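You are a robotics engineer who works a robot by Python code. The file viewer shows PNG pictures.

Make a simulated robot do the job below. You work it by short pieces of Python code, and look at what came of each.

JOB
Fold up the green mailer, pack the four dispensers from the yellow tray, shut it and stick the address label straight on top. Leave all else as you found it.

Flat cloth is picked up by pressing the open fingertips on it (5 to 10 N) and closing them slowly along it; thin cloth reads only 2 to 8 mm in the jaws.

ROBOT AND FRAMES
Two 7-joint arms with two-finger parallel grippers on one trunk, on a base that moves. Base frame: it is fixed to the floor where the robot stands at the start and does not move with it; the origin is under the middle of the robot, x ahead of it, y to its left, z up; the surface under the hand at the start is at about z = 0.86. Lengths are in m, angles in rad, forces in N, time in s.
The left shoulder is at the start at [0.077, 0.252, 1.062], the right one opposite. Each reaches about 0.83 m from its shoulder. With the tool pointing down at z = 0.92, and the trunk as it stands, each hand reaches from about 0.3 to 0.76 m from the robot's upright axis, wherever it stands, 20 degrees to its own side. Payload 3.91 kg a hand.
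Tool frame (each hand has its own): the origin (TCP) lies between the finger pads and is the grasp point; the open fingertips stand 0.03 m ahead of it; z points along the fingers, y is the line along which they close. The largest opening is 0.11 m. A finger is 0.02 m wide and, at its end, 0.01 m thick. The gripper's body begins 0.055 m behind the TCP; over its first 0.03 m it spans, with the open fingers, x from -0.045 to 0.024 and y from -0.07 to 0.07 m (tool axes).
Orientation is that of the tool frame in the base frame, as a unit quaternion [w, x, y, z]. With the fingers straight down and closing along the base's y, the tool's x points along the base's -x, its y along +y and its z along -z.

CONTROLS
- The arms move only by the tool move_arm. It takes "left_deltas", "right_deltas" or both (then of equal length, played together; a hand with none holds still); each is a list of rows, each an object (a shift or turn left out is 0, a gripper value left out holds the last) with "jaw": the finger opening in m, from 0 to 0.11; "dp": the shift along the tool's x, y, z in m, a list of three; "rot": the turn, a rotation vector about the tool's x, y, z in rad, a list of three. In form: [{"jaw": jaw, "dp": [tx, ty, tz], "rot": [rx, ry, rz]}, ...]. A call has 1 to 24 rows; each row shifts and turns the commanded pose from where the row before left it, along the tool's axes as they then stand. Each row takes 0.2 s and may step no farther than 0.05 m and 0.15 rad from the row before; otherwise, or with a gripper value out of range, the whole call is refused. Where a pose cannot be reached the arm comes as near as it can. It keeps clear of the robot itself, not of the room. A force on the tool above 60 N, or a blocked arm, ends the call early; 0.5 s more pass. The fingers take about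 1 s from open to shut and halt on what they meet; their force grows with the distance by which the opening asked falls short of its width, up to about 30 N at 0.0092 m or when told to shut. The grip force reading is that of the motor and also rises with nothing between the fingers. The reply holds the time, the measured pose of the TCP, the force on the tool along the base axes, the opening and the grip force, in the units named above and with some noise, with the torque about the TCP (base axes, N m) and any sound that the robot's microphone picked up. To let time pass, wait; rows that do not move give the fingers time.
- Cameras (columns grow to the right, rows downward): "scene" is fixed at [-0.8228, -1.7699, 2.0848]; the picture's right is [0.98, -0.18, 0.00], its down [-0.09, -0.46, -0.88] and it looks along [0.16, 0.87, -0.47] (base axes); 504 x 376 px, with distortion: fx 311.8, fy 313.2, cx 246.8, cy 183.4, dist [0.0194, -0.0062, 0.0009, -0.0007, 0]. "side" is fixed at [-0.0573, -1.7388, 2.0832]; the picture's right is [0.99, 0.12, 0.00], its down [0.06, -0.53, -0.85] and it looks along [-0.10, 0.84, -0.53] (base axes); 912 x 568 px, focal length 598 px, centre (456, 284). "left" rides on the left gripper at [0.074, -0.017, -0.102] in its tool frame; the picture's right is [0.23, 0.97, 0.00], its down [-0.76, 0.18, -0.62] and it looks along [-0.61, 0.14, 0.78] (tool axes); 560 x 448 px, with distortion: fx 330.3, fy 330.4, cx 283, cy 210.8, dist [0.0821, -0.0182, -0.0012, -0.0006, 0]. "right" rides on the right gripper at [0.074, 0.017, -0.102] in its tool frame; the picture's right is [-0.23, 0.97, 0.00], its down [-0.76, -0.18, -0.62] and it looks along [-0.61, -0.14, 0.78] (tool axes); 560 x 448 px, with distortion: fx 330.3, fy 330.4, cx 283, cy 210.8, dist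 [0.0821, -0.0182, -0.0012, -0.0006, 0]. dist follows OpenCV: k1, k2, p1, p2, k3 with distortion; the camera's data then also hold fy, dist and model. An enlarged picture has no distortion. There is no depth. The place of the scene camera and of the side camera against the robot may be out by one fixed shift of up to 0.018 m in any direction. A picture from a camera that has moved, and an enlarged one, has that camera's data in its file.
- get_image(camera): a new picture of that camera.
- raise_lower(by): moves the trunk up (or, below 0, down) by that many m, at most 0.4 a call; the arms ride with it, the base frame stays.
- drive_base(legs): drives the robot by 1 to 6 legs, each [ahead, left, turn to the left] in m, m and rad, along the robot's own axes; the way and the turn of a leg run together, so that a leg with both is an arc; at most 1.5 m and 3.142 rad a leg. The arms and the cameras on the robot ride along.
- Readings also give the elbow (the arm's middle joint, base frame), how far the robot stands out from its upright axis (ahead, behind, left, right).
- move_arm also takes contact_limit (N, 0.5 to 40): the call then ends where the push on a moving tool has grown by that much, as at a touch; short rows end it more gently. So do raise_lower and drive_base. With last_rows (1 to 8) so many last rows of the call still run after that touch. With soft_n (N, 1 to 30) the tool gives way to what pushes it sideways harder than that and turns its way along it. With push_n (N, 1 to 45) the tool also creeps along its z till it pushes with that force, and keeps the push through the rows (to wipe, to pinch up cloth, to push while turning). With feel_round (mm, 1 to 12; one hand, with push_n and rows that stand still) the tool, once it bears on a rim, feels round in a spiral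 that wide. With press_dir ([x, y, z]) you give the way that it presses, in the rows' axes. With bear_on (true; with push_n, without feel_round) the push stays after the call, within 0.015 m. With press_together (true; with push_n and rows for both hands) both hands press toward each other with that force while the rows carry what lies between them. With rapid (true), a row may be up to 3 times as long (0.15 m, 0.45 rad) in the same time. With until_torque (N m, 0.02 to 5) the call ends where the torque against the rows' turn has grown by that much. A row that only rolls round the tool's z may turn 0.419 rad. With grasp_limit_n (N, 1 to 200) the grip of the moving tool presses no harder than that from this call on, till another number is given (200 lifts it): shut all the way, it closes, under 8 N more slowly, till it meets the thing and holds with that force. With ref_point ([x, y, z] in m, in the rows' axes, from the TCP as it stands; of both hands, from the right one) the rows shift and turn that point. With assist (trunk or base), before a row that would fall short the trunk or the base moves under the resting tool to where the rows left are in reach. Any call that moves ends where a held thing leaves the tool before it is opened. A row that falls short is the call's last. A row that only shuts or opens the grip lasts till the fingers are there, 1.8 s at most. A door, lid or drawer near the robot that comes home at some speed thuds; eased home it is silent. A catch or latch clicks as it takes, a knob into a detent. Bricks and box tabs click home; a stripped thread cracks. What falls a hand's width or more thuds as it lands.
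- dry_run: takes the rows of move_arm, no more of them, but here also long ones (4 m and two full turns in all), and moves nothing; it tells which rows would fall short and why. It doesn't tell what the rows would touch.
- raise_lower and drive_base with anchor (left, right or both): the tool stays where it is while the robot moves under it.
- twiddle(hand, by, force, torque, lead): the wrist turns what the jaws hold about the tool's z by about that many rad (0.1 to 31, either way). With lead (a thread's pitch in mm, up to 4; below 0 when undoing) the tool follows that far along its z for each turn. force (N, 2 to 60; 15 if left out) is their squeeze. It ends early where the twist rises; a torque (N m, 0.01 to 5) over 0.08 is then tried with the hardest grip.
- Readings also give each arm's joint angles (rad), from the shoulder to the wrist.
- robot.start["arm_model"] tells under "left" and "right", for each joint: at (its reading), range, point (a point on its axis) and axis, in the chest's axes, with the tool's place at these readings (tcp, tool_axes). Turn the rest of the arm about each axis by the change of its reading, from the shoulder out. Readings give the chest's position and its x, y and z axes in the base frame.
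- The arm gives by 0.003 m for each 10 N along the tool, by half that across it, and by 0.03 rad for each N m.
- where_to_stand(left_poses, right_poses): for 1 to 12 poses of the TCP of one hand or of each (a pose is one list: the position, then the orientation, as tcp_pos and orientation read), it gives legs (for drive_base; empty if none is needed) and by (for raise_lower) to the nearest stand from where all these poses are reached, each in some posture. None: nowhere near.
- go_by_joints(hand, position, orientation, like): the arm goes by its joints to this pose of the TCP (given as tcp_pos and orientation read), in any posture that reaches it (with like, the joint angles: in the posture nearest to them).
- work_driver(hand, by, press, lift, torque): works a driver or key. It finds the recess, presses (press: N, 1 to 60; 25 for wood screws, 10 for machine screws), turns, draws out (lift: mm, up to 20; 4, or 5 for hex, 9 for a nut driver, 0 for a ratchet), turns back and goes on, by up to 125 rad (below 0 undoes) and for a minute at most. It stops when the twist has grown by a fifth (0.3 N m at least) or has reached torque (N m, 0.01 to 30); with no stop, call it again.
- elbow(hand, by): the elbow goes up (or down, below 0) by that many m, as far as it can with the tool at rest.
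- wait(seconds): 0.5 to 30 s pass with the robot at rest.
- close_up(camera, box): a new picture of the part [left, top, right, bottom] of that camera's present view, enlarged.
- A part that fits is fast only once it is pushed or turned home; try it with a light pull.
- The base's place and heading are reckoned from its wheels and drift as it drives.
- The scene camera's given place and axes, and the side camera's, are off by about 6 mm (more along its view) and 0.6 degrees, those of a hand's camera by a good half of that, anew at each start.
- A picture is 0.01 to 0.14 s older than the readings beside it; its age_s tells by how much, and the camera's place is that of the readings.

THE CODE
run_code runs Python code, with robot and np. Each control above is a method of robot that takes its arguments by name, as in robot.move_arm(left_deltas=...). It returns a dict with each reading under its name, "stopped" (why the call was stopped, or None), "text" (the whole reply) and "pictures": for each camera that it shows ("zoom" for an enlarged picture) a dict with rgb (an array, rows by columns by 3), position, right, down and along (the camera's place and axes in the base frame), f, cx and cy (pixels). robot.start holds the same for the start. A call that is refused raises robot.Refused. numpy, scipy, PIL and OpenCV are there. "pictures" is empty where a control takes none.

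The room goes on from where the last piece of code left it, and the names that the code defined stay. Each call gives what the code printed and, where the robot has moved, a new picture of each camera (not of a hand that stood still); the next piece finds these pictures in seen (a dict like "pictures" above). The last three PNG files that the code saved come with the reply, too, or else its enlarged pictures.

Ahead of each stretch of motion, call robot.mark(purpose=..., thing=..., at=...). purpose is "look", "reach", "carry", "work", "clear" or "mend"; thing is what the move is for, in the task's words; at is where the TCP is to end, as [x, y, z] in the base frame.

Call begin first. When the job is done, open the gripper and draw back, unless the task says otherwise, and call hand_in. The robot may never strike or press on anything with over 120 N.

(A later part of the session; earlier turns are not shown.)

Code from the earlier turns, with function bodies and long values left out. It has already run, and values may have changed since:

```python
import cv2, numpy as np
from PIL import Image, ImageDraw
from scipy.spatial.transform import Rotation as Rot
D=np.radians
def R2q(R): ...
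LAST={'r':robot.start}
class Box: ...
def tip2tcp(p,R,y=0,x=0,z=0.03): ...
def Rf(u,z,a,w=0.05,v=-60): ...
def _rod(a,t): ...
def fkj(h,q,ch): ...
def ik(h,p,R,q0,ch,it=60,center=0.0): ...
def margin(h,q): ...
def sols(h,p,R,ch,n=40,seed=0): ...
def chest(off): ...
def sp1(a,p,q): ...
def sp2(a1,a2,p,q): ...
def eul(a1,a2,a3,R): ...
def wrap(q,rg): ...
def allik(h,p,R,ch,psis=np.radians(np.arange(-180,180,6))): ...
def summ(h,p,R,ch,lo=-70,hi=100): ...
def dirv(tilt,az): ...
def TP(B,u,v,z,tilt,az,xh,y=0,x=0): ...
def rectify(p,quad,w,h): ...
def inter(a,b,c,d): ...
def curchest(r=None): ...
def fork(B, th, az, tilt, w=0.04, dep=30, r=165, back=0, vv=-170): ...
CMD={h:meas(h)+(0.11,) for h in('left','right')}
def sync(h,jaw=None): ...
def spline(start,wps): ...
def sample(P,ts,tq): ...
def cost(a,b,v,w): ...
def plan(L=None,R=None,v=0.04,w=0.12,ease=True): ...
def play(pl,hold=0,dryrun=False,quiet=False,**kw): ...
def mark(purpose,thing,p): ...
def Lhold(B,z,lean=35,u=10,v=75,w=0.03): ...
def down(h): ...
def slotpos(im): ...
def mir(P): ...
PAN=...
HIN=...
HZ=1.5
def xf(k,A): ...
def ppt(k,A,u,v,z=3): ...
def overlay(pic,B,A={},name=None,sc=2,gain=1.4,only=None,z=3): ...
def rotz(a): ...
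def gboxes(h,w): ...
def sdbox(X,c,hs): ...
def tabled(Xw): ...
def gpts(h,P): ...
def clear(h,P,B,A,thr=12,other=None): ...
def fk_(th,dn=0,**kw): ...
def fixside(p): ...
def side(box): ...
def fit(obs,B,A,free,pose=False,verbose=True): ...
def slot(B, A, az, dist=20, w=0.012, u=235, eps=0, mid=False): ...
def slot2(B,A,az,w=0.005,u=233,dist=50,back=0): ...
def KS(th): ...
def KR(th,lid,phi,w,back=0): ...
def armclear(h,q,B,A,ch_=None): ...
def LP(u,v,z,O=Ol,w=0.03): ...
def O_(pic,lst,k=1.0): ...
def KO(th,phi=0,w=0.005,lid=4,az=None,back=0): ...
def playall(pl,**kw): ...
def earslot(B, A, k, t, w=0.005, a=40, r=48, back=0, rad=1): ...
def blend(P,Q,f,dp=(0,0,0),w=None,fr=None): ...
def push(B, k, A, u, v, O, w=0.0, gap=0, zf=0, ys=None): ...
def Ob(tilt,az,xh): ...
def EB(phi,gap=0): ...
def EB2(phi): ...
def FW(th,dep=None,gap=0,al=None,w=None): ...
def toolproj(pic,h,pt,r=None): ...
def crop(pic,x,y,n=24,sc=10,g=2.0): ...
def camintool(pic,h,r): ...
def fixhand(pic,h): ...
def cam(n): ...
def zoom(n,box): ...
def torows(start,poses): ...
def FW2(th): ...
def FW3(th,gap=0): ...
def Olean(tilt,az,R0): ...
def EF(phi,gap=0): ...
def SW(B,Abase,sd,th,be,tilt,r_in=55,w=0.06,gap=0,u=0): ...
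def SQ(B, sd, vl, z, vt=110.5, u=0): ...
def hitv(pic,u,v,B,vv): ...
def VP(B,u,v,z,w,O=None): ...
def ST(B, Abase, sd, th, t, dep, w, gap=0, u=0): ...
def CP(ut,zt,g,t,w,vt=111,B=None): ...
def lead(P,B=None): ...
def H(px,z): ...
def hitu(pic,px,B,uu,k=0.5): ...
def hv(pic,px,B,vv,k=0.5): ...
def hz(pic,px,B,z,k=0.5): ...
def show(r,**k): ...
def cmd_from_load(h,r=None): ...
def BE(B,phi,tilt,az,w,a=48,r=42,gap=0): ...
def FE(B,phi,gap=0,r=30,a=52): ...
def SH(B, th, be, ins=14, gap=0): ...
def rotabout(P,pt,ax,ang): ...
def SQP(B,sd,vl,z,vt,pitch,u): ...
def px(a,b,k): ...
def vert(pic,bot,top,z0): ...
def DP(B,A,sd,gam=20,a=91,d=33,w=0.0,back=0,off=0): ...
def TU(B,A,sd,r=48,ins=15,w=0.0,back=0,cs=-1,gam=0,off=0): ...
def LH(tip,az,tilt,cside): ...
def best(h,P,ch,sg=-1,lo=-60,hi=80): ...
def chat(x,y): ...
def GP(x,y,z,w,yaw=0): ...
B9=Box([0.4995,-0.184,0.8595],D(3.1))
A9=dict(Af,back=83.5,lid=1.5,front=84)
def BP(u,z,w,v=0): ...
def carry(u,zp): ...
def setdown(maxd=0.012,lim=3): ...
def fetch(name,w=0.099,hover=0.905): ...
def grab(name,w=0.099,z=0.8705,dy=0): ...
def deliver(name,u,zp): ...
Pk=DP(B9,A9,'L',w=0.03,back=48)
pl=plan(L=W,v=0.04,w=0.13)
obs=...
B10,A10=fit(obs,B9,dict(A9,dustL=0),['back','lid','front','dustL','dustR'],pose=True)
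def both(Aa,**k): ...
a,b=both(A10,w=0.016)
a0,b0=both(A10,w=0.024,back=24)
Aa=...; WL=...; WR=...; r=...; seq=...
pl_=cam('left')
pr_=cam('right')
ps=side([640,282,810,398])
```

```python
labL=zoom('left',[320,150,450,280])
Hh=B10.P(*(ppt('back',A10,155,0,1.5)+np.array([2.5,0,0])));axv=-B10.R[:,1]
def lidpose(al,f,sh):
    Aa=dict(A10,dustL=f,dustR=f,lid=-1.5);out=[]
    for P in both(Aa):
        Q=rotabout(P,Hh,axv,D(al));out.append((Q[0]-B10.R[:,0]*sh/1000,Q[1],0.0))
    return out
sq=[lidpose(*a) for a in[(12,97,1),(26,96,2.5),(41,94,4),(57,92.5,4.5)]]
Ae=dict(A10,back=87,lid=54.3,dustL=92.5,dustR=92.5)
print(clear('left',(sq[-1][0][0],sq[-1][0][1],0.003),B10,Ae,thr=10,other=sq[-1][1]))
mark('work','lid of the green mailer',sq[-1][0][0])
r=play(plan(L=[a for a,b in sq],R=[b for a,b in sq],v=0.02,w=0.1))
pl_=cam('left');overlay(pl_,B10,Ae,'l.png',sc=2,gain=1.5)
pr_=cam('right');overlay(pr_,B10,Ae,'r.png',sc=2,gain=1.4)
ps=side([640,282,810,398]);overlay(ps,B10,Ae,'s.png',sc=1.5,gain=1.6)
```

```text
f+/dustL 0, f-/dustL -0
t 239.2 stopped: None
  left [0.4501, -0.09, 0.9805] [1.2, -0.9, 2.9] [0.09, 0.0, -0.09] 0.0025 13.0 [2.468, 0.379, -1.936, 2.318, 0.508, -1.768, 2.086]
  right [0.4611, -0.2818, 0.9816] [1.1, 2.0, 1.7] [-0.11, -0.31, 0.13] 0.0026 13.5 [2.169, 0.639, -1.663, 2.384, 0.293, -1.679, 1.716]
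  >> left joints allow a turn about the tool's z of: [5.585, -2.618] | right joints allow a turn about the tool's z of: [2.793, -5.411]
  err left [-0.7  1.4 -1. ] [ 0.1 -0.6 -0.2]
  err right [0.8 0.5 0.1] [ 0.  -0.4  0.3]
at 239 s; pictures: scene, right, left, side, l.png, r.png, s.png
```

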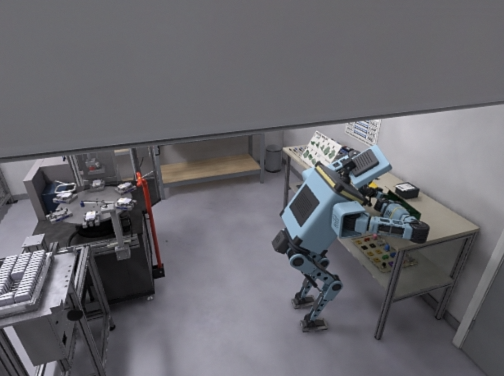

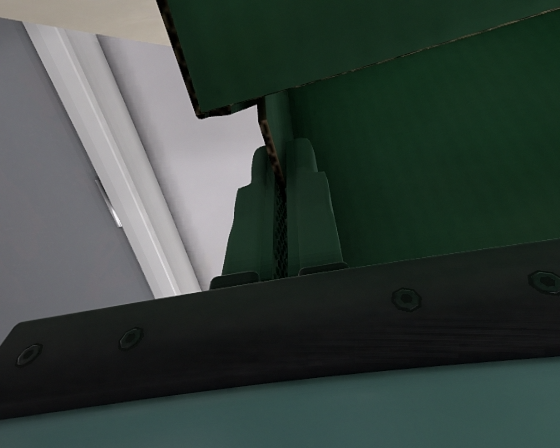

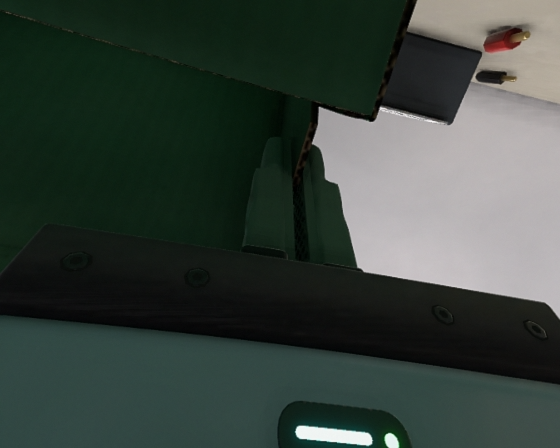

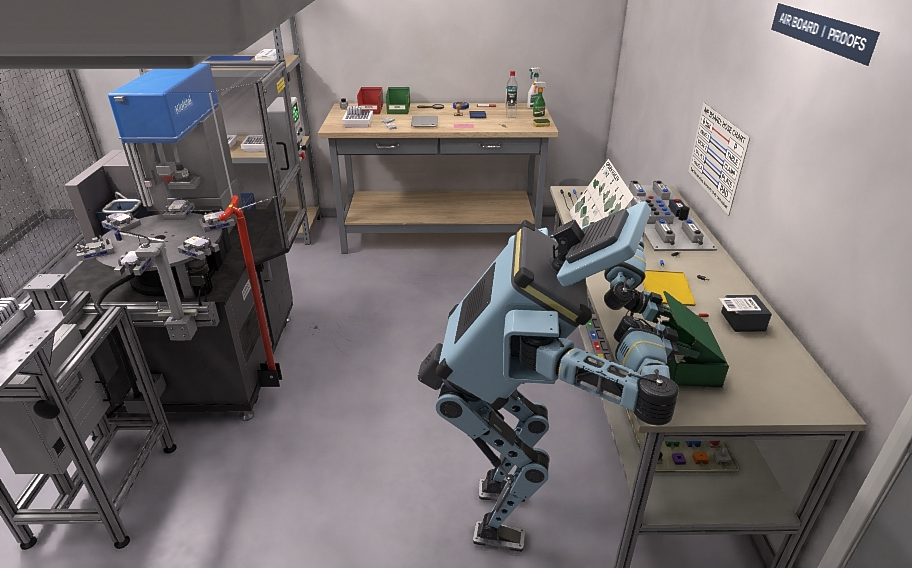

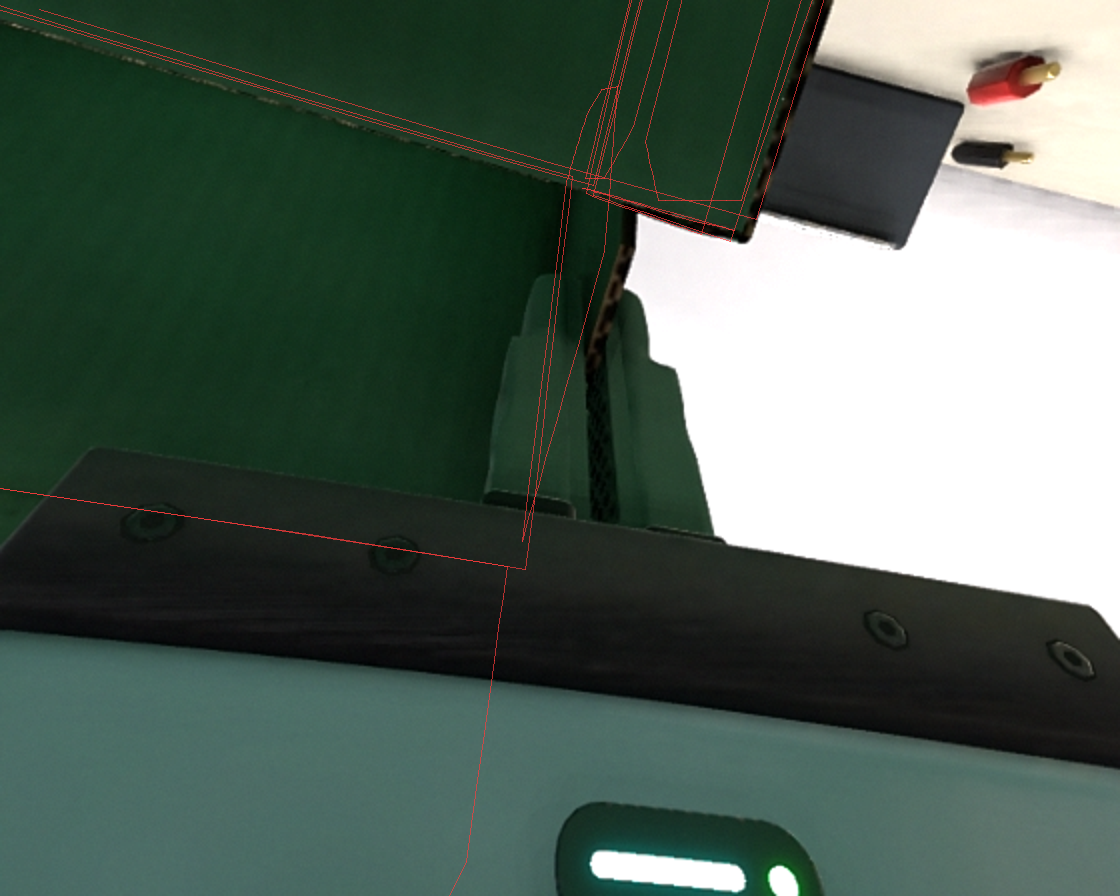

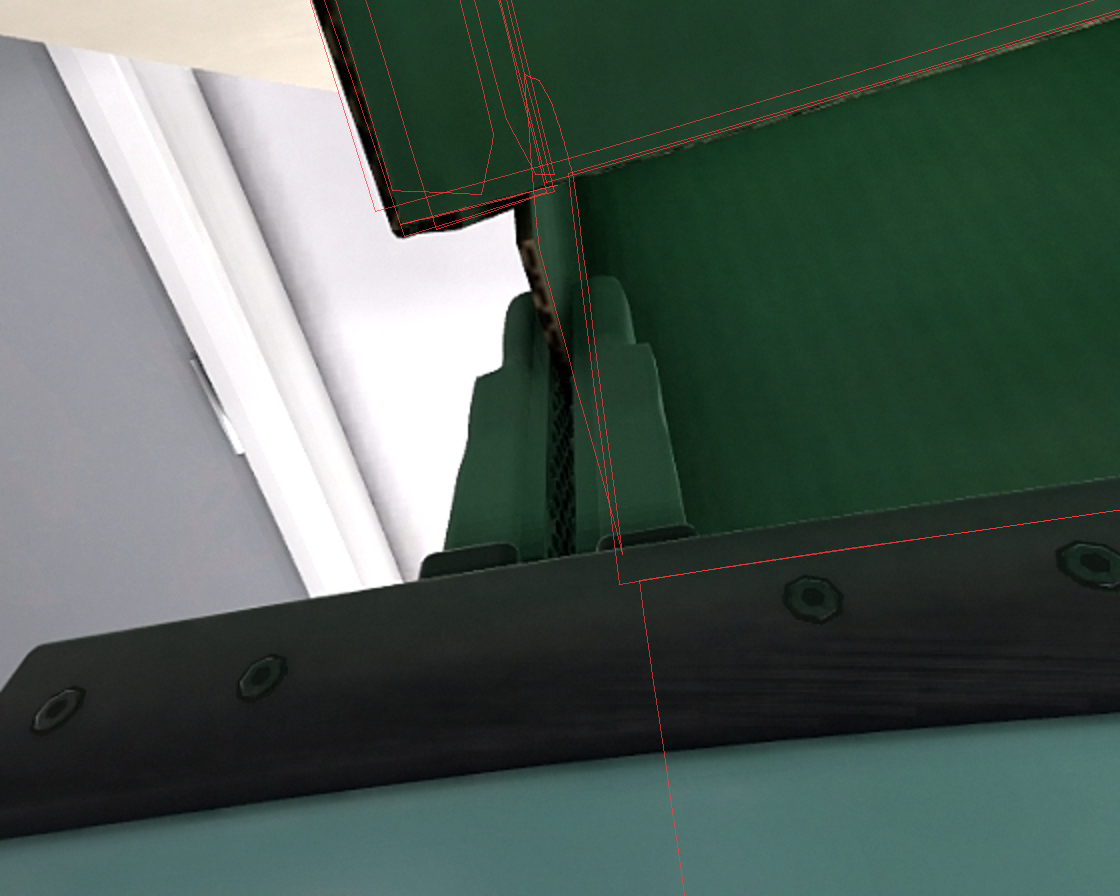

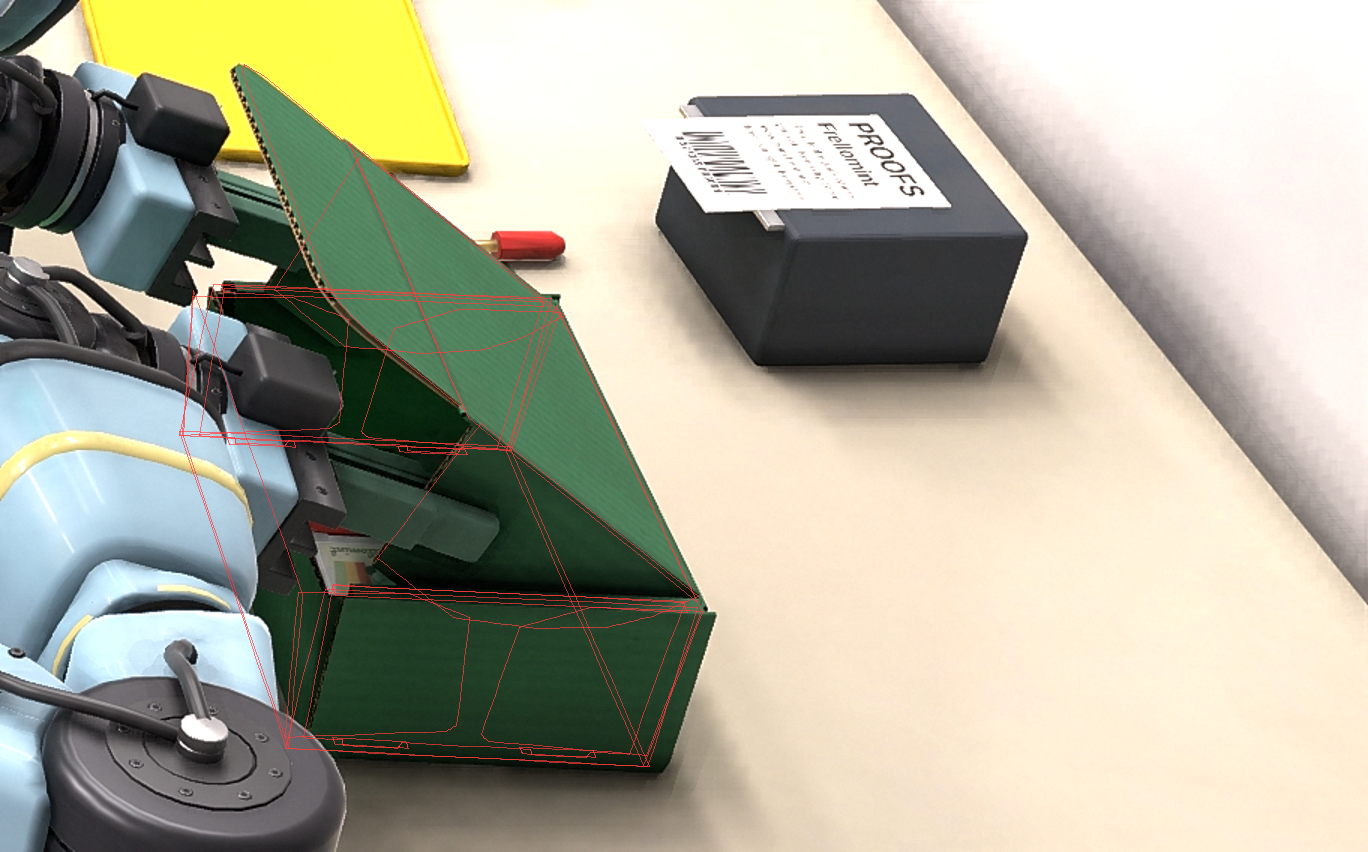

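```python
obs=O_(ps,[('outR',(73,-107,0),(665,771)),('outR',(73,-191.5,0),(714,614)),('lid',(294,-97.5,0),(466,412)),('tuck',(369,74,0),(238,66)),('outL',(73,191.5,0),(558,296)),('front',(-154.5,105,0),(209,289))],1/1.5)+O_(pl_,[('outL',(-73,191.5,0),(750,239))],0.5)+O_(pr_,[('outR',(-73,-191.5,0),(396,236))],0.5)
B11,A11=fit(obs,B10,dict(Ae,back=90,lid=52),['back','lid','front'],pose=True)
def yawabout(P,ang,pt): return rotabout(P,pt,[0,0,1.],D(ang))
def backoff(h,bk,yaw,out,w,up=0):
    P=CMD[h];sg=1 if h=='left' else -1;tip=P[0]+P[1]@np.array([0,0,0.03])
    Q=yawabout(P,-sg*yaw,tip);return (Q[0]-P[1][:,2]*bk/1000+B11.R[:,1]*sg*out/1000+np.array([0,0,up/1000]),Q[1],w)
A45=dict(A11,back=87,lid=48,dustL=90,dustR=90)
TL0=TU(B11,A45,'L',r=52,ins=13,w=0.032,back=50,cs=1,gam=-20)
ch=curchest();qL=np.array(LAST['r']['left_joint angles']);qR=np.array(LAST['r']['right_joint angles'])
print(summ('left',TL0[0],TL0[1],ch))
a3=backoff('left',45,32,42,0.028,up=4)
print(summ('left',a3[0],a3[1],ch), np.degrees(Rot.from_matrix(a3[1].T@TL0[1]).as_rotvec()))
WL=[backoff('left',8,4,2,0.02),backoff('left',32,14,5,0.024),a3,blend(a3,TL0,0.5,dp=(-0.012,0.03,0)),TL0]
Ol=Ob(22,12,[-1,0,0])
b3=backoff('right',45,26,45,0.02,up=10)
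PRw=VP(B11,-5,-150,215,0.0,Ol)
WR=[backoff('right',8,4,2,0.02),backoff('right',32,14,5,0.024),b3,blend(b3,PRw,0.5,dp=(-0.005,-0.03,0.0),fr=0.45),PRw]
pl=plan(L=WL,R=WR,v=0.035,w=0.13);print(len(pl['left']))
for a,b in zip(pl['left'],pl['right']):
    print(B11.inv(a[0]).round(0),clear('left',a,B11,dict(A11,dustL=90,dustR=90),thr=6),'|',clear('left',a,B11,dict(A45,lid=38),thr=6),'||',clear('right',b,B11,dict(A11,dustL=90,dustR=90),thr=6),'|',clear('right',b,B11,dict(A45,lid=38),thr=6))
print(play(pl,dryrun=True))
```

```text
{'back': 94.1, 'lid': 46.7, 'earBL': 90.0, 'dustR': 92.5, 'earBR': 90.0, 'front': 87.0, 'earFR': 90.0, 'earFL': 90.0, 'outR': 90.0, 'stripR': 88.0, 'inR': 92.0, 'outL': 90.0, 'stripL': 88.0, 'inL': 91.0, 'dustL': 92.5} [ 0.5049 -0.184   0.8595] 3.25 res mm [[-0.5, 0.0], [-0.0, -1.1], [-0.4, -0.6], [0.4, 0.6], [0.2, -0.9], [0.0, 0.8], [-1.7, 0.6], [0.1, 0.3]]

    q6+1 psi [(-70, 30)] best -35 m=0.87 [ 1.46  0.73 -0.68  1.64 -0.4   1.12 -2.08]
    q6-1 psi [(-70, -30), (5, 50)] best -70 m=0.60 [ 1.26  0.33 -0.14  1.64  2.21 -1.4   1.44]
 NONE [  64.8877   69.0302 -103.1978]
27
[-52.  97. 123.] f+/dustL 3, f-/dustL 3 | f+/dustL 2, f-/dustL 3 || f+/dustR 3, f-/dustR 3 | f+/dustR 3, f-/dustR 3
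[-63. 102. 127.]  |  ||  | 
[-78. 107. 132.]  |  ||  | 
[-84. 123. 136.]  |  ||  | 
[-87. 144. 139.]  |  ||  | 
[-87. 154. 141.]  |  ||  | 
[-86. 160. 144.]  |  ||  | 
[-86. 165. 147.]  |  ||  | 
[-85. 170. 150.]  |  ||  | 
[-83. 173. 153.]  |  ||  | 
[-82. 177. 156.]  |  ||  | 
[-80. 180. 158.]  |  ||  | 
[-79. 182. 161.]  |  ||  | 
[-77. 183. 164.]  |  ||  | 
[-75. 184. 167.]  |  ||  | 
[-73. 184. 170.]  |  ||  | 
[-71. 184. 172.]  |  ||  | 
[-69. 183. 175.]  |  ||  | 
[-66. 182. 178.]  |  ||  | 
[-63. 180. 181.]  |  ||  | 
[-60. 178. 184.]  |  ||  | 
[-57. 175. 186.]  |  ||  | 
[-53. 172. 189.]  |  ||  | 
[-49. 168. 192.]  |  ||  | 
[-45. 163. 195.]  |  ||  | 
[-41. 158. 198.]  |  ||  | 
[-38. 155. 199.]  |  ||  | 
left hand would fall short: row 4, 5, 6, 7, 8, 9, 10 (row 4: joint 4 at its end (1 is at the shoulder); short by 0.014 m and 0.105 rad; another posture of the arm reaches the last pose; with assist the robot looks for a place from which the rows are in reach)
right hand would fall short: row 3, 4, 5, 6, 7, 8 (row 3: joint 4 at its end (1 is at the shoulder); short by 0.005 m and 0.035 rad; another posture of the arm reaches the last pose; with assist the robot looks for a place from which the rows are in reach)
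at 239 s; pictures: scene, side
```

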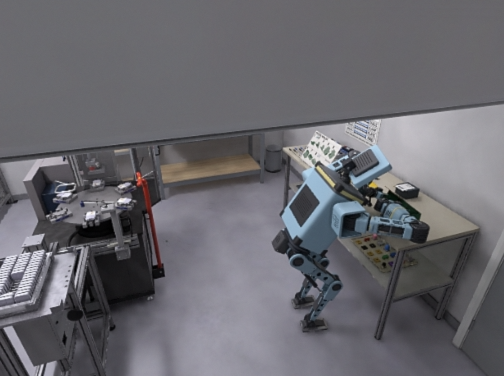

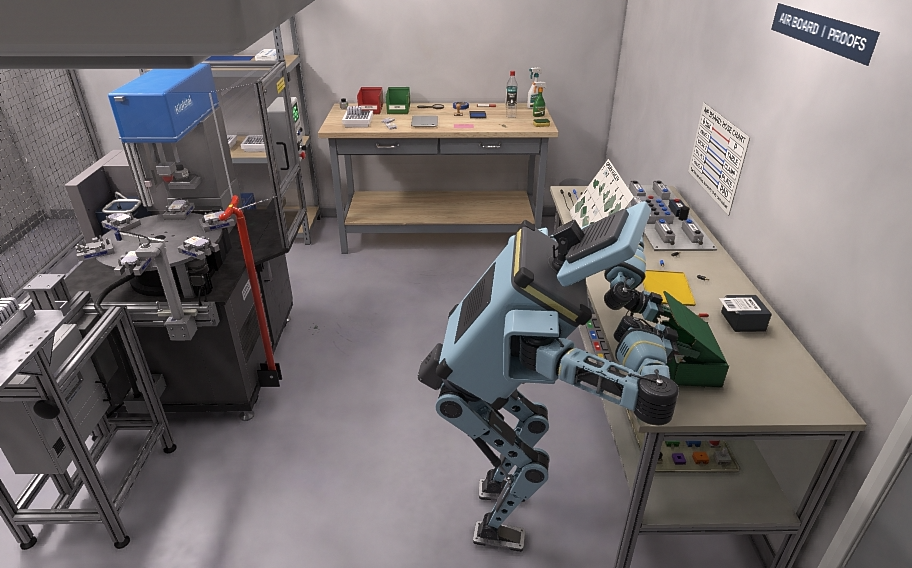

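```python
import inspect
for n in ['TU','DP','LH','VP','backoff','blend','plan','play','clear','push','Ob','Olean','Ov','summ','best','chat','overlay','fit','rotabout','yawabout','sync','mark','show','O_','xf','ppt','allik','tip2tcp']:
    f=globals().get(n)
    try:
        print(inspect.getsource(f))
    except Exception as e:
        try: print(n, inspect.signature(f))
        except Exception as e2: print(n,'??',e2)
print(A11); print(A45)
side([640,282,810,398])
```

```text
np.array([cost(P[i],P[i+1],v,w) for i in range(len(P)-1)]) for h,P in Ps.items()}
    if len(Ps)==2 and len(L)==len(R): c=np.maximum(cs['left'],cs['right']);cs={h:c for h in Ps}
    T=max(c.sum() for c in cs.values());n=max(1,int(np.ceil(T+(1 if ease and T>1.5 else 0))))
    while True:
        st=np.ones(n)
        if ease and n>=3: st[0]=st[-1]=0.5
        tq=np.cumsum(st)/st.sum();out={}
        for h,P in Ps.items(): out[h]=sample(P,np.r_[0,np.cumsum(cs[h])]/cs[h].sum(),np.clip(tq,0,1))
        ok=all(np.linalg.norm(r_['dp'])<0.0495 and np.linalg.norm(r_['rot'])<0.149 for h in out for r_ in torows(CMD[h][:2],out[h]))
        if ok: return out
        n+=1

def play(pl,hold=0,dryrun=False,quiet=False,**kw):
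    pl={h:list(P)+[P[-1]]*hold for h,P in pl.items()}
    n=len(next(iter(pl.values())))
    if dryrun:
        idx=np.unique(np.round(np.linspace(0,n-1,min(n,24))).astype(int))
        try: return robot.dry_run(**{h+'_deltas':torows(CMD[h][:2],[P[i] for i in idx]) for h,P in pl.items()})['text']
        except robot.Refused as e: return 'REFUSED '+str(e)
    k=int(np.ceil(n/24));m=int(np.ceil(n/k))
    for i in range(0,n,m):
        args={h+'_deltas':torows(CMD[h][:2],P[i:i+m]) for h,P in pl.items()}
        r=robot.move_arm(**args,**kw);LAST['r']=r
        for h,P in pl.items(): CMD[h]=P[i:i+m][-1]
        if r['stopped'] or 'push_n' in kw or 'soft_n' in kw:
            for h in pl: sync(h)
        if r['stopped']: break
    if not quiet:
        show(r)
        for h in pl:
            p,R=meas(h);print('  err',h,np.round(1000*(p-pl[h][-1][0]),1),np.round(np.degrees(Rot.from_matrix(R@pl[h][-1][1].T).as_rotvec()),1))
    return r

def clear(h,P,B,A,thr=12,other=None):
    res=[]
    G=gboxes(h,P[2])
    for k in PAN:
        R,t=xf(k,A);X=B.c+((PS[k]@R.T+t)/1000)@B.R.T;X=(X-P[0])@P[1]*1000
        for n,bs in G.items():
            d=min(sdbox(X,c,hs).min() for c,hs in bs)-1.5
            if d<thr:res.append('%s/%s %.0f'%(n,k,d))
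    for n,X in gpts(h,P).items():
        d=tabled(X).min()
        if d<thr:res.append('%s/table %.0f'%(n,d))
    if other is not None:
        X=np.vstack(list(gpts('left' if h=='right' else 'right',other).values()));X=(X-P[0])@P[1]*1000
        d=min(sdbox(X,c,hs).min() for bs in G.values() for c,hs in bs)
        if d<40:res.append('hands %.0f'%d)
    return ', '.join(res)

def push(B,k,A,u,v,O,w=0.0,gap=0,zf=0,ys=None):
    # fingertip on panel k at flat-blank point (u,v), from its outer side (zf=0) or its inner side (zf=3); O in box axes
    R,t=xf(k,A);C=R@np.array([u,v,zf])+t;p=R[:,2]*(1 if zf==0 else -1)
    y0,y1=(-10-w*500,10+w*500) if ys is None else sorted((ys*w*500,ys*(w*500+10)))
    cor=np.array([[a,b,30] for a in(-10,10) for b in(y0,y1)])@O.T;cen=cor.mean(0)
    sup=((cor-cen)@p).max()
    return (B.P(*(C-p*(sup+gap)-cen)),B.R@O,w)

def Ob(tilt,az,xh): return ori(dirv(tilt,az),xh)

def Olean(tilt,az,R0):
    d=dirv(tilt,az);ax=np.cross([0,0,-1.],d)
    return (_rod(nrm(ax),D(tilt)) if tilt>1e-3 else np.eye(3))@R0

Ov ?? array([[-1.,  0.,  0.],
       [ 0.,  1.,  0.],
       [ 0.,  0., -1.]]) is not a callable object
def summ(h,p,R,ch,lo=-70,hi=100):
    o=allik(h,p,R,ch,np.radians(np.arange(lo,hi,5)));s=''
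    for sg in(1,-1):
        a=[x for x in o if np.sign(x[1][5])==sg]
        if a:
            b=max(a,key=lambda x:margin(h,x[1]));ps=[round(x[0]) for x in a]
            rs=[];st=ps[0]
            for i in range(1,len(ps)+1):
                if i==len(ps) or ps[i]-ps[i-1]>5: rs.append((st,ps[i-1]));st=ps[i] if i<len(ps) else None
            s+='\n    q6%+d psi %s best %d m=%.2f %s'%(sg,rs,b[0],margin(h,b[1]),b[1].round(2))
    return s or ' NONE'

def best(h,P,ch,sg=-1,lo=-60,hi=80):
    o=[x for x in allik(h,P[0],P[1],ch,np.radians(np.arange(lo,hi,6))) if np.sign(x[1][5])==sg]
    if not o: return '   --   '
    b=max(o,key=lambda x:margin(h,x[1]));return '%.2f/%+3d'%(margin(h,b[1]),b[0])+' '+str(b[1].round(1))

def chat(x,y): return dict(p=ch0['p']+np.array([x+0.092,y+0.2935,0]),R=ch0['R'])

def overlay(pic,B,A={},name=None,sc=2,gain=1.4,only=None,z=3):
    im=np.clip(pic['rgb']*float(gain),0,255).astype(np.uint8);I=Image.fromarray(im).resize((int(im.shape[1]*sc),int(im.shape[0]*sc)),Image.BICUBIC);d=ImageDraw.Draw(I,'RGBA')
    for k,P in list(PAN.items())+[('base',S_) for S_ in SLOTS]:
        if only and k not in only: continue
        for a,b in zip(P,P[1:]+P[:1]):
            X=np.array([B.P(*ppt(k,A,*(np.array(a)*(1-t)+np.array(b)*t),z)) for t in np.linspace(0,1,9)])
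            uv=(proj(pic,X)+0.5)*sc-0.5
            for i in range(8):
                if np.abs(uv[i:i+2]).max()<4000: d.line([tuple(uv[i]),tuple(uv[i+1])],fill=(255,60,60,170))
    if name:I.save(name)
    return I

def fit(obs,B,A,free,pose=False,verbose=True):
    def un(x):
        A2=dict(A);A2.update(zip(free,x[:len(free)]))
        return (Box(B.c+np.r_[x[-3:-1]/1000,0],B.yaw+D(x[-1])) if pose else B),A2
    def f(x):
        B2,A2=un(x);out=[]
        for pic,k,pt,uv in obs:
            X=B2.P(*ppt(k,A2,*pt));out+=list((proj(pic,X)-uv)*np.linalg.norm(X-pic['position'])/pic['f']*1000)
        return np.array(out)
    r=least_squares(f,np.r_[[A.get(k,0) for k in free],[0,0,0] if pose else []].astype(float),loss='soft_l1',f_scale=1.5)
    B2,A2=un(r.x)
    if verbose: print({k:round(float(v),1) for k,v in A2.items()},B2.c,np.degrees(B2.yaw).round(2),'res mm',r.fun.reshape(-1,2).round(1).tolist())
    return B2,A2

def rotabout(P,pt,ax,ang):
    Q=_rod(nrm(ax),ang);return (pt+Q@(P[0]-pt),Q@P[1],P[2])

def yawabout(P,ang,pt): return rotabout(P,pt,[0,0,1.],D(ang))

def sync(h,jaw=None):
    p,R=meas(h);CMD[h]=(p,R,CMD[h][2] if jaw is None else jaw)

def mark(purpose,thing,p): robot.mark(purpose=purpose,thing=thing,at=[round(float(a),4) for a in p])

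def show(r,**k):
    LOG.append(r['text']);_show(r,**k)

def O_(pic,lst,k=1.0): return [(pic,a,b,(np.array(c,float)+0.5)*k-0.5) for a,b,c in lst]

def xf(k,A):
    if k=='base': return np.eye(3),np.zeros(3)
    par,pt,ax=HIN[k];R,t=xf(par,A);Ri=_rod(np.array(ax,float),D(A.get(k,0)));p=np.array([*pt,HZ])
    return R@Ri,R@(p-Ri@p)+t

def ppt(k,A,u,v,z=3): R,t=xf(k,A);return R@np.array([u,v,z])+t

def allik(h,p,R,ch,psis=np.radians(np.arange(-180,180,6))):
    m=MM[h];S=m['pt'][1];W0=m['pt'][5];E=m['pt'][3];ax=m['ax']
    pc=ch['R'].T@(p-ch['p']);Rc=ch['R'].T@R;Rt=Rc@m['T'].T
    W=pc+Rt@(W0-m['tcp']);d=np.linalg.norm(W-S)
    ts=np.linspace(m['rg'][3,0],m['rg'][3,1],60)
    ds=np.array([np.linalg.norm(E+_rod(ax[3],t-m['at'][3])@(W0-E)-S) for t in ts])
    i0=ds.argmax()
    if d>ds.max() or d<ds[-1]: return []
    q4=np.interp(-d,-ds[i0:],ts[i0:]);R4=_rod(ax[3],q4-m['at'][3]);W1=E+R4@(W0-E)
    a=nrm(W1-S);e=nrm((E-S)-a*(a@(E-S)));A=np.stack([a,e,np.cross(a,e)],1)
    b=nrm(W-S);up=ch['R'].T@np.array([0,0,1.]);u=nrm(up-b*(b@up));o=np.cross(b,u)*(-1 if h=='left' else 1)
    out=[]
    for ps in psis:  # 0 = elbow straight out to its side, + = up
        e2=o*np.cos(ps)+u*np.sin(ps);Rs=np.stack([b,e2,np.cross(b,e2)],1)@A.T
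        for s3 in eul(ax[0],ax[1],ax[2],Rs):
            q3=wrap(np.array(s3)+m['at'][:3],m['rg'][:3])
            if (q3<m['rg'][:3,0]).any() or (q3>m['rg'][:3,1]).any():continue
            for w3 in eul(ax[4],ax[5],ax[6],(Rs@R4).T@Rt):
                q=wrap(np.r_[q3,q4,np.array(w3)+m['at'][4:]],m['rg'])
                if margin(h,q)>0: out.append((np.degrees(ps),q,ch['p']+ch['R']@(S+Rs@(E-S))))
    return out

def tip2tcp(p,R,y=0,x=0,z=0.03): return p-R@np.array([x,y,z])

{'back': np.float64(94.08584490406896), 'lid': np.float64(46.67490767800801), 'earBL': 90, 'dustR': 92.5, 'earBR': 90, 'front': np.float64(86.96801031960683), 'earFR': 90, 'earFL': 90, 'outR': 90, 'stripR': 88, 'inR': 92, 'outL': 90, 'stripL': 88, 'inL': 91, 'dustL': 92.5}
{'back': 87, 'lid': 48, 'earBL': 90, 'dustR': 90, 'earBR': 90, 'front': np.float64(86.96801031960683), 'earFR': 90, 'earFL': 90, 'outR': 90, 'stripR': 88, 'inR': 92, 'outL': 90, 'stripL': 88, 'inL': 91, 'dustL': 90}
at 239 s; pictures: 376_zoom.png
```

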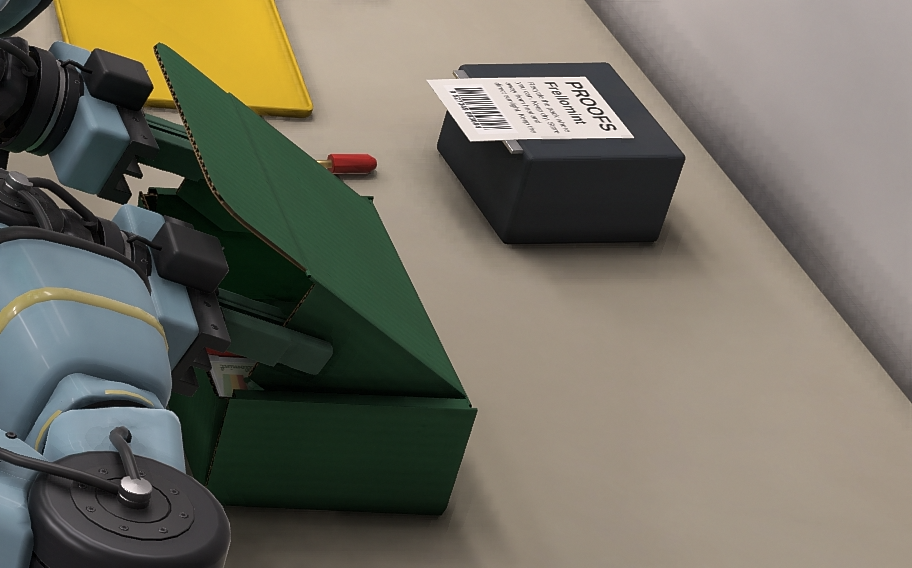

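```python
print(HIN); print(HZ); print(PAN['tuck'],PAN['lid'],PAN['dustL'],PAN['front'])
for n in ['side','left','right']:
    p=cam(n); Image.fromarray(p['rgb']).save(n+'_now.png')
```

```text
{'front': ('base', (-73, 0), (0, 1, 0)), 'back': ('base', (73, 0), (0, -1, 0)), 'lid': ('back', (155, 0), (0, -1, 0)), 'tuck': ('lid', (294, 0), (0, -1, 0)), 'dustL': ('lid', (0, 97.5), (1, 0, 0)), 'earFL': ('front', (0, 103.5), (1, 0, 0)), 'earBL': ('back', (0, 103.5), (1, 0, 0)), 'outL': ('base', (0, 107), (1, 0, 0)), 'stripL': ('outL', (0, 191.5), (1, 0, 0)), 'inL': ('stripL', (0, 197.5), (1, 0, 0)), 'dustR': ('lid', (0, -97.5), (-1, 0, 0)), 'earFR': ('front', (0, -103.5), (-1, 0, 0)), 'earBR': ('back', (0, -103.5), (-1, 0, 0)), 'outR': ('base', (0, -107), (-1, 0, 0)), 'stripR': ('outR', (0, -191.5), (-1, 0, 0)), 'inR': ('stripR', (0, -197.5), (-1, 0, 0))}
1.5
[(294, -93), (350, -93), (364, -87), (369, -74), (369, 74), (364, 87), (350, 93), (294, 93)] [(155, -97.5), (294, -97.5), (294, 97.5), (155, 97.5)] [(156, 97.5), (160, 116), (168, 132), (187, 151), (215, 170), (261, 170), (287, 98)] [(-73, -105), (-73, 105), (-154.5, 105), (-154.5, -105)]
at 239 s; pictures: side_now.png, left_now.png, right_now.png
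```

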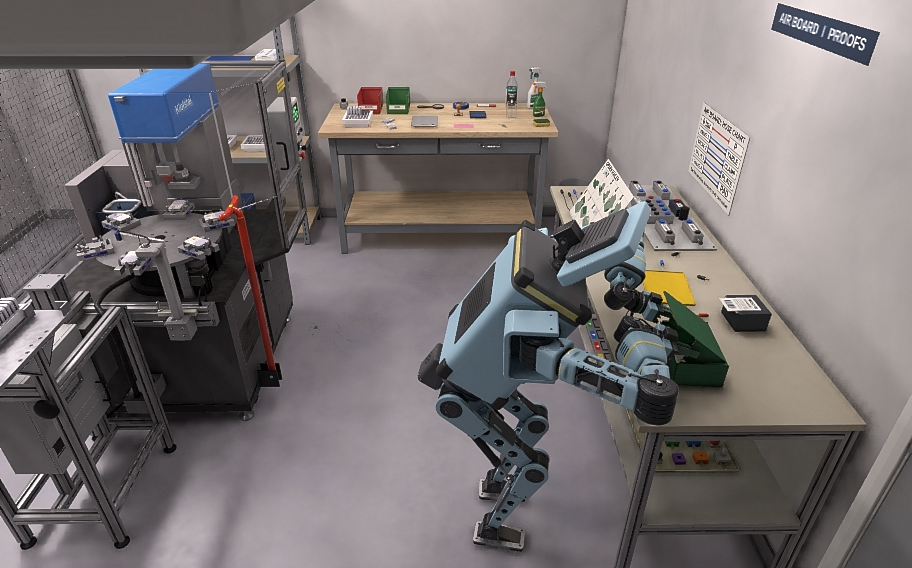

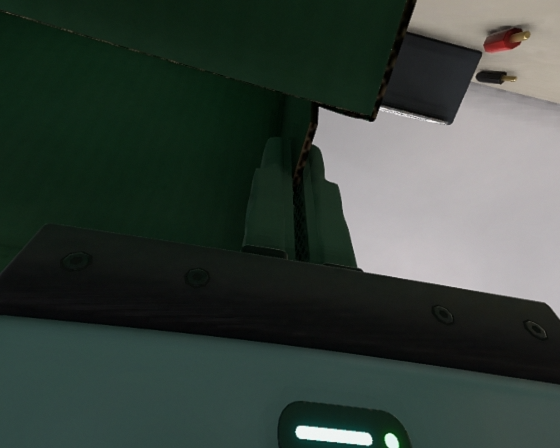

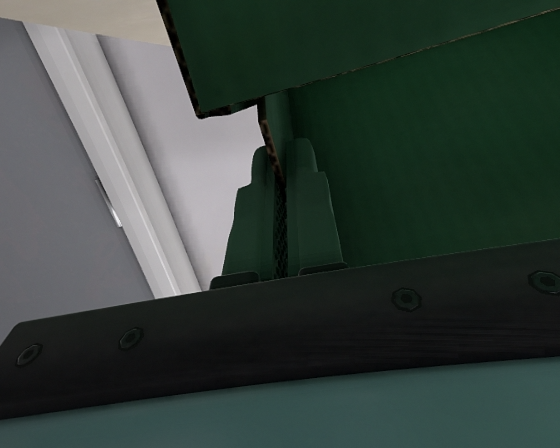

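```python
ch=curchest();print(ch['p'],ch['R'].round(3))
for bk in(0,10,20,30,45,60,70):
    for A,nm in((A11,'A11'),(A45,'A45')):
        PL=(CMD['left'][0]-np.array([bk/1000,0,0]),CMD['left'][1],0.022);PR=(CMD['right'][0]-np.array([bk/1000,0,0]),CMD['right'][1],0.022)
        print(bk,nm,'L:',clear('left',PL,B11,A,8,PR),'| R:',clear('right',PR,B11,A,8))
for dx in(0,-0.06):
    c2=dict(p=ch['p']+np.array([dx,0,0]),R=ch['R'])
    print('--- dx',dx)
    for e,ph in((45,0),(45,30),(45,60),(42,90),(36,103),(28,100)):
        A=dict(A45,back=90,lid=90-e,tuck=ph)
        for cs in(1,-1):
            P=TU(B11,A,'L',r=52,ins=13,cs=cs,gam=-20,w=0.003)
            print(e,ph,cs,P[0].round(3),clear('left',P,B11,A,6),summ('left',P[0],P[1],c2).replace('\n',' '))
```

```text
[ 0.0032 -0.1686  1.0689] [[ 0.843  0.001  0.537]
 [-0.001  1.    -0.   ]
 [-0.537 -0.     0.843]]
0 A11 L:  | R: 
0 A45 L: f+/dustL 7 | R: f-/dustR 7
10 A11 L:  | R: 
10 A45 L: f+/dustL 8 | R: f-/dustR 7
20 A11 L: f-/dustL 8 | R: 
20 A45 L:  | R: f-/dustR 7
30 A11 L: f-/dustL 7 | R: 
30 A45 L:  | R: f-/dustR 8
45 A11 L:  | R: 
45 A45 L:  | R: 
60 A11 L:  | R: 
60 A45 L:  | R: 
70 A11 L:  | R: 
70 A45 L:  | R: 
--- dx 0
45 0 1 [ 0.444 -0.079  1.071] f+/tuck -0, f-/tuck -0      q6+1 psi [(-70, 25)] best -59 m=0.78 [ 1.3   0.4  -0.34  1.73 -0.86  1.19 -1.74]     q6-1 psi [(-70, -30), (0, 45)] best -70 m=0.68 [ 1.27  0.28 -0.21  1.73  2.14 -1.3   1.49]
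45 0 -1 [ 0.444 -0.079  1.071] f+/tuck -0, f-/tuck -0      q6+1 psi [(-70, 45)] best -59 m=0.78 [ 1.3   0.4  -0.34  1.73 -0.86  1.19  1.41]     q6-1 psi [(-70, -30), (0, 25)] best -70 m=0.68 [ 1.27  0.28 -0.21  1.73  2.14 -1.3  -1.65]
45 30 1 [ 0.433 -0.08   1.052] f+/tuck -0, f-/tuck -0      q6+1 psi [(-70, 0), (20, 40)] best -50 m=0.71 [ 1.39  0.52 -0.49  1.71 -0.79  1.25 -2.29]     q6-1 psi [(-70, -20), (10, 40)] best -59 m=0.65 [ 1.34  0.4  -0.35  1.71  2.21 -1.35  0.94]
45 30 -1 [ 0.433 -0.08   1.052] f+/tuck -0, f-/tuck -0      q6+1 psi [(-70, 40)] best -40 m=0.81 [ 1.48  0.62 -0.66  1.71 -0.65  1.16  0.74]     q6-1 psi [(-70, -20), (20, 40)] best -59 m=0.65 [ 1.34  0.4  -0.35  1.71  2.21 -1.35 -2.2 ]
45 60 1 [ 0.433 -0.08   1.03 ] f+/tuck -0, f-/tuck -0      q6+1 psi [(-70, -25), (0, 40)] best -70 m=0.42 [ 1.33  0.28 -0.21  1.71 -1.17  1.58 -2.58]     q6-1 psi [(-70, -10), (25, 40)] best -50 m=0.66 [ 1.42  0.52 -0.49  1.71  2.21 -1.35  0.42]
45 60 -1 [ 0.433 -0.08   1.03 ] f+/tuck -0, f-/tuck -0      q6+1 psi [(-70, 40)] best -35 m=0.81 [ 1.55  0.67 -0.75  1.71 -0.73  1.2   0.28]     q6-1 psi [(-70, -25), (25, 40)] best -70 m=0.42 [ 1.33  0.28 -0.21  1.71  1.97 -1.58 -2.58]
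42 90 1 [ 0.441 -0.079  1.005] f+/tuck -0, f-/tuck -0, f+/dustL 1      q6+1 psi [(-35, 45)] best 10 m=0.64 [ 2.33  0.86 -1.84  1.76 -0.12  0.86  2.36]     q6-1 psi [(-70, 0), (30, 45)] best -40 m=0.73 [ 1.49  0.64 -0.64  1.76  2.13 -1.25 -0.11]
42 90 -1 [ 0.441 -0.079  1.005] f+/tuck -0, f-/tuck -0, f-/dustL 1      q6+1 psi [(-70, 45)] best -40 m=0.75 [ 1.49  0.64 -0.64  1.76 -1.01  1.25 -0.11]     q6-1 psi [(-35, 0), (30, 45)] best -10 m=0.26 [ 1.93  0.86 -1.3   1.76  2.61 -0.95  2.7 ]
36 103 1 [ 0.443 -0.079  0.986] f+/tuck -0, f-/tuck -0, f+/dustL -3      q6+1 psi [(-70, 45)] best 0 m=0.68 [ 2.11  0.91 -1.57  1.83 -0.47  0.78  2.31]     q6-1 psi [(-70, 5), (30, 45)] best -45 m=0.68 [ 1.4   0.6  -0.54  1.83  1.94 -1.27 -0.33]
36 103 -1 [ 0.443 -0.079  0.986] f+/tuck -0, f-/tuck -0, f-/dustL -3      q6+1 psi [(-70, 45)] best -45 m=0.68 [ 1.4   0.6  -0.54  1.83 -1.2   1.27 -0.33]     q6-1 psi [(-70, 5), (30, 45)] best -14 m=0.46 [ 1.8   0.87 -1.16  1.83  2.37 -0.91  2.54]
28 100 1 [ 0.436 -0.08   0.969] f+/tuck -0, f-/tuck -0, f+/dustL -3, f+/outL 5, f+/stripL 4, f+/inL 4      q6+1 psi [(-70, 45)] best -5 m=0.64 [ 1.96  0.92 -1.42  1.88 -0.64  0.77  2.33]     q6-1 psi [(-70, 5), (30, 45)] best -50 m=0.64 [ 1.3   0.55 -0.45  1.88  1.83 -1.31 -0.39]
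28 100 -1 [ 0.436 -0.08   0.969] f+/tuck -0, f-/tuck -0, f-/dustL -3, f-/outL 5, f-/stripL 4, f-/inL 4      q6+1 psi [(-70, 45)] best -50 m=0.64 [ 1.3   0.55 -0.45  1.88 -1.31  1.31 -0.39]     q6-1 psi [(-70, 5), (30, 45)] best -14 m=0.52 [ 1.75  0.89 -1.15  1.88  2.31 -0.86  2.48]
--- dx -0.06
45 0 1 [ 0.444 -0.079  1.071] f+/tuck -0, f-/tuck -0      q6+1 psi [(-70, 40)] best -35 m=0.89 [ 1.62  0.58 -0.81  1.44 -0.41  1.11 -2.11]     q6-1 psi [(-70, -30), (5, 45)] best -70 m=0.63 [ 1.41  0.25 -0.25  1.44  2.17 -1.38  1.37]
45 0 -1 [ 0.444 -0.079  1.071] f+/tuck -0, f-/tuck -0      q6+1 psi [(-70, 45)] best -14 m=0.95 [ 1.86  0.69 -1.22  1.44 -0.03  1.06  0.77]     q6-1 psi [(-70, -30), (5, 40)] best -70 m=0.63 [ 1.41  0.25 -0.25  1.44  2.17 -1.38 -1.77]
45 30 1 [ 0.433 -0.08   1.052] f+/tuck -0, f-/tuck -0      q6+1 psi [(-70, 0), (30, 45)] best -55 m=0.61 [ 1.51  0.4  -0.48  1.41 -0.84  1.4  -2.36]     q6-1 psi [(-70, -25), (15, 45)] best -59 m=0.57 [ 1.48  0.35 -0.4   1.41  2.23 -1.44  0.82]
45 30 -1 [ 0.433 -0.08   1.052] f+/tuck -0, f-/tuck -0      q6+1 psi [(-70, 45)] best -5 m=0.85 [ 2.02  0.71 -1.45  1.41 -0.01  1.15  0.24]     q6-1 psi [(-70, -25), (30, 45)] best -59 m=0.57 [ 1.48  0.35 -0.4   1.41  2.23 -1.44 -2.32]
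45 60 1 [ 0.433 -0.08   1.03 ] f+/tuck -0, f-/tuck -0      q6+1 psi [(-70, -35), (-5, 45)] best 25 m=0.40 [ 2.45  0.64 -2.12  1.41  0.35  1.19  2.6 ]     q6-1 psi [(-70, -10), (25, 45)] best -50 m=0.57 [ 1.56  0.44 -0.56  1.41  2.23 -1.44  0.3 ]
45 60 -1 [ 0.433 -0.08   1.03 ] f+/tuck -0, f-/tuck -0      q6+1 psi [(-70, 45)] best 0 m=0.85 [ 2.12  0.71 -1.57  1.41 -0.1   1.15 -0.22]     q6-1 psi [(-70, -35), (25, 45)] best -70 m=0.28 [ 1.47  0.24 -0.25  1.41  1.96 -1.64 -2.73]
42 90 1 [ 0.441 -0.079  1.005] f+/tuck -0, f-/tuck -0, f+/dustL 1      q6+1 psi [(-55, 45)] best 10 m=0.66 [ 2.28  0.73 -1.81  1.48 -0.1   1.01  2.34]     q6-1 psi [(-70, 0), (30, 45)] best -40 m=0.68 [ 1.62  0.55 -0.72  1.48  2.17 -1.33 -0.24]
42 90 -1 [ 0.441 -0.079  1.005] f+/tuck -0, f-/tuck -0, f-/dustL 1      q6+1 psi [(-70, 45)] best -10 m=0.93 [ 1.98  0.73 -1.34  1.48 -0.49  1.08 -0.53]     q6-1 psi [(-55, 0), (30, 45)] best -14 m=0.30 [ 1.91  0.71 -1.22  1.48  2.56 -1.11  2.67]
36 103 1 [ 0.443 -0.079  0.986] f+/tuck -0, f-/tuck -0, f+/dustL -3      q6+1 psi [(-70, 45)] best 5 m=0.77 [ 2.2   0.77 -1.69  1.55 -0.31  0.89  2.16]     q6-1 psi [(-70, 5), (35, 45)] best -35 m=0.75 [ 1.62  0.62 -0.79  1.55  2.11 -1.21 -0.53]
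36 103 -1 [ 0.443 -0.079  0.986] f+/tuck -0, f-/tuck -0, f-/dustL -3      q6+1 psi [(-70, 45)] best -14 m=0.96 [ 1.87  0.74 -1.21  1.55 -0.71  1.01 -0.71]     q6-1 psi [(-70, 5), (35, 45)] best -20 m=0.51 [ 1.8   0.72 -1.1   1.55  2.35 -1.06  2.48]
28 100 1 [ 0.436 -0.08   0.969] f+/tuck -0, f-/tuck -0, f+/dustL -3, f+/outL 5, f+/stripL 4, f+/inL 4      q6+1 psi [(-70, 45)] best 0 m=0.85 [ 2.08  0.8  -1.57  1.61 -0.45  0.85  2.15]     q6-1 psi [(-70, 5), (35, 45)] best -35 m=0.80 [ 1.56  0.63 -0.78  1.61  2.06 -1.17 -0.6 ]
28 100 -1 [ 0.436 -0.08   0.969] f+/tuck -0, f-/tuck -0, f-/dustL -3, f-/outL 5, f-/stripL 4, f-/inL 4      q6+1 psi [(-70, 45)] best -25 m=0.90 [ 1.68  0.71 -0.98  1.61 -0.93  1.06 -0.68]     q6-1 psi [(-70, 5), (35, 45)] best -20 m=0.56 [ 1.75  0.74 -1.09  1.61  2.3  -1.01  2.41]
at 239 s; pictures: none, as the robot has not moved
```

```python
mark('clear','dust flaps of the green mailer',CMD['left'][0]-np.array([0.06,0,0]))
PL=(CMD['left'][0],CMD['left'][1],0.022);PR=(CMD['right'][0],CMD['right'][1],0.022)
r=play({'left':[PL],'right':[PR]},grasp_limit_n=28)
r=robot.drive_base(legs=[[-0.06,0,0]]);LAST['r']=r;show(r)
sync('left',0.022);sync('right',0.022)
print(curchest()['p'])
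sp=side([640,282,810,398])
```

```text
t 239.8 stopped: None
  left [0.4504, -0.0889, 0.9802] [0.4, 0.0, 0.3] [0.03, -0.02, -0.04] 0.0219 0.0 [2.468, 0.38, -1.932, 2.318, 0.517, -1.765, 2.082]
  right [0.4617, -0.2822, 0.9804] [0.4, 0.1, 0.0] [0.01, 0.02, -0.02] 0.0217 0.0 [2.168, 0.642, -1.66, 2.382, 0.3, -1.674, 1.712]
  >> left joints allow a turn about the tool's z of: [5.585, -2.618] | right joints allow a turn about the tool's z of: [2.793, -5.411]
  err left [-0.4  2.5 -1.3] [ 0.3 -0.1  0. ]
  err right [ 1.4  0.1 -1.1] [0.  0.1 0.3]
t 241.3 stopped: None
  left [0.392, -0.0904, 0.9819] [0.3, 0.9, -1.2] [0.01, 0.01, 0.01] 0.0219 0.0 [2.47, 0.382, -1.93, 2.316, 0.518, -1.763, 2.08]
  right [0.4011, -0.282, 0.9812] [0.3, -0.5, 0.2] [0.02, 0.0, -0.03] 0.0217 0.1 [2.168, 0.642, -1.658, 2.381, 0.302, -1.674, 1.712]
[-0.0571 -0.1668  1.0689]
at 241 s; pictures: scene, right, left, side, 382_zoom.png
```

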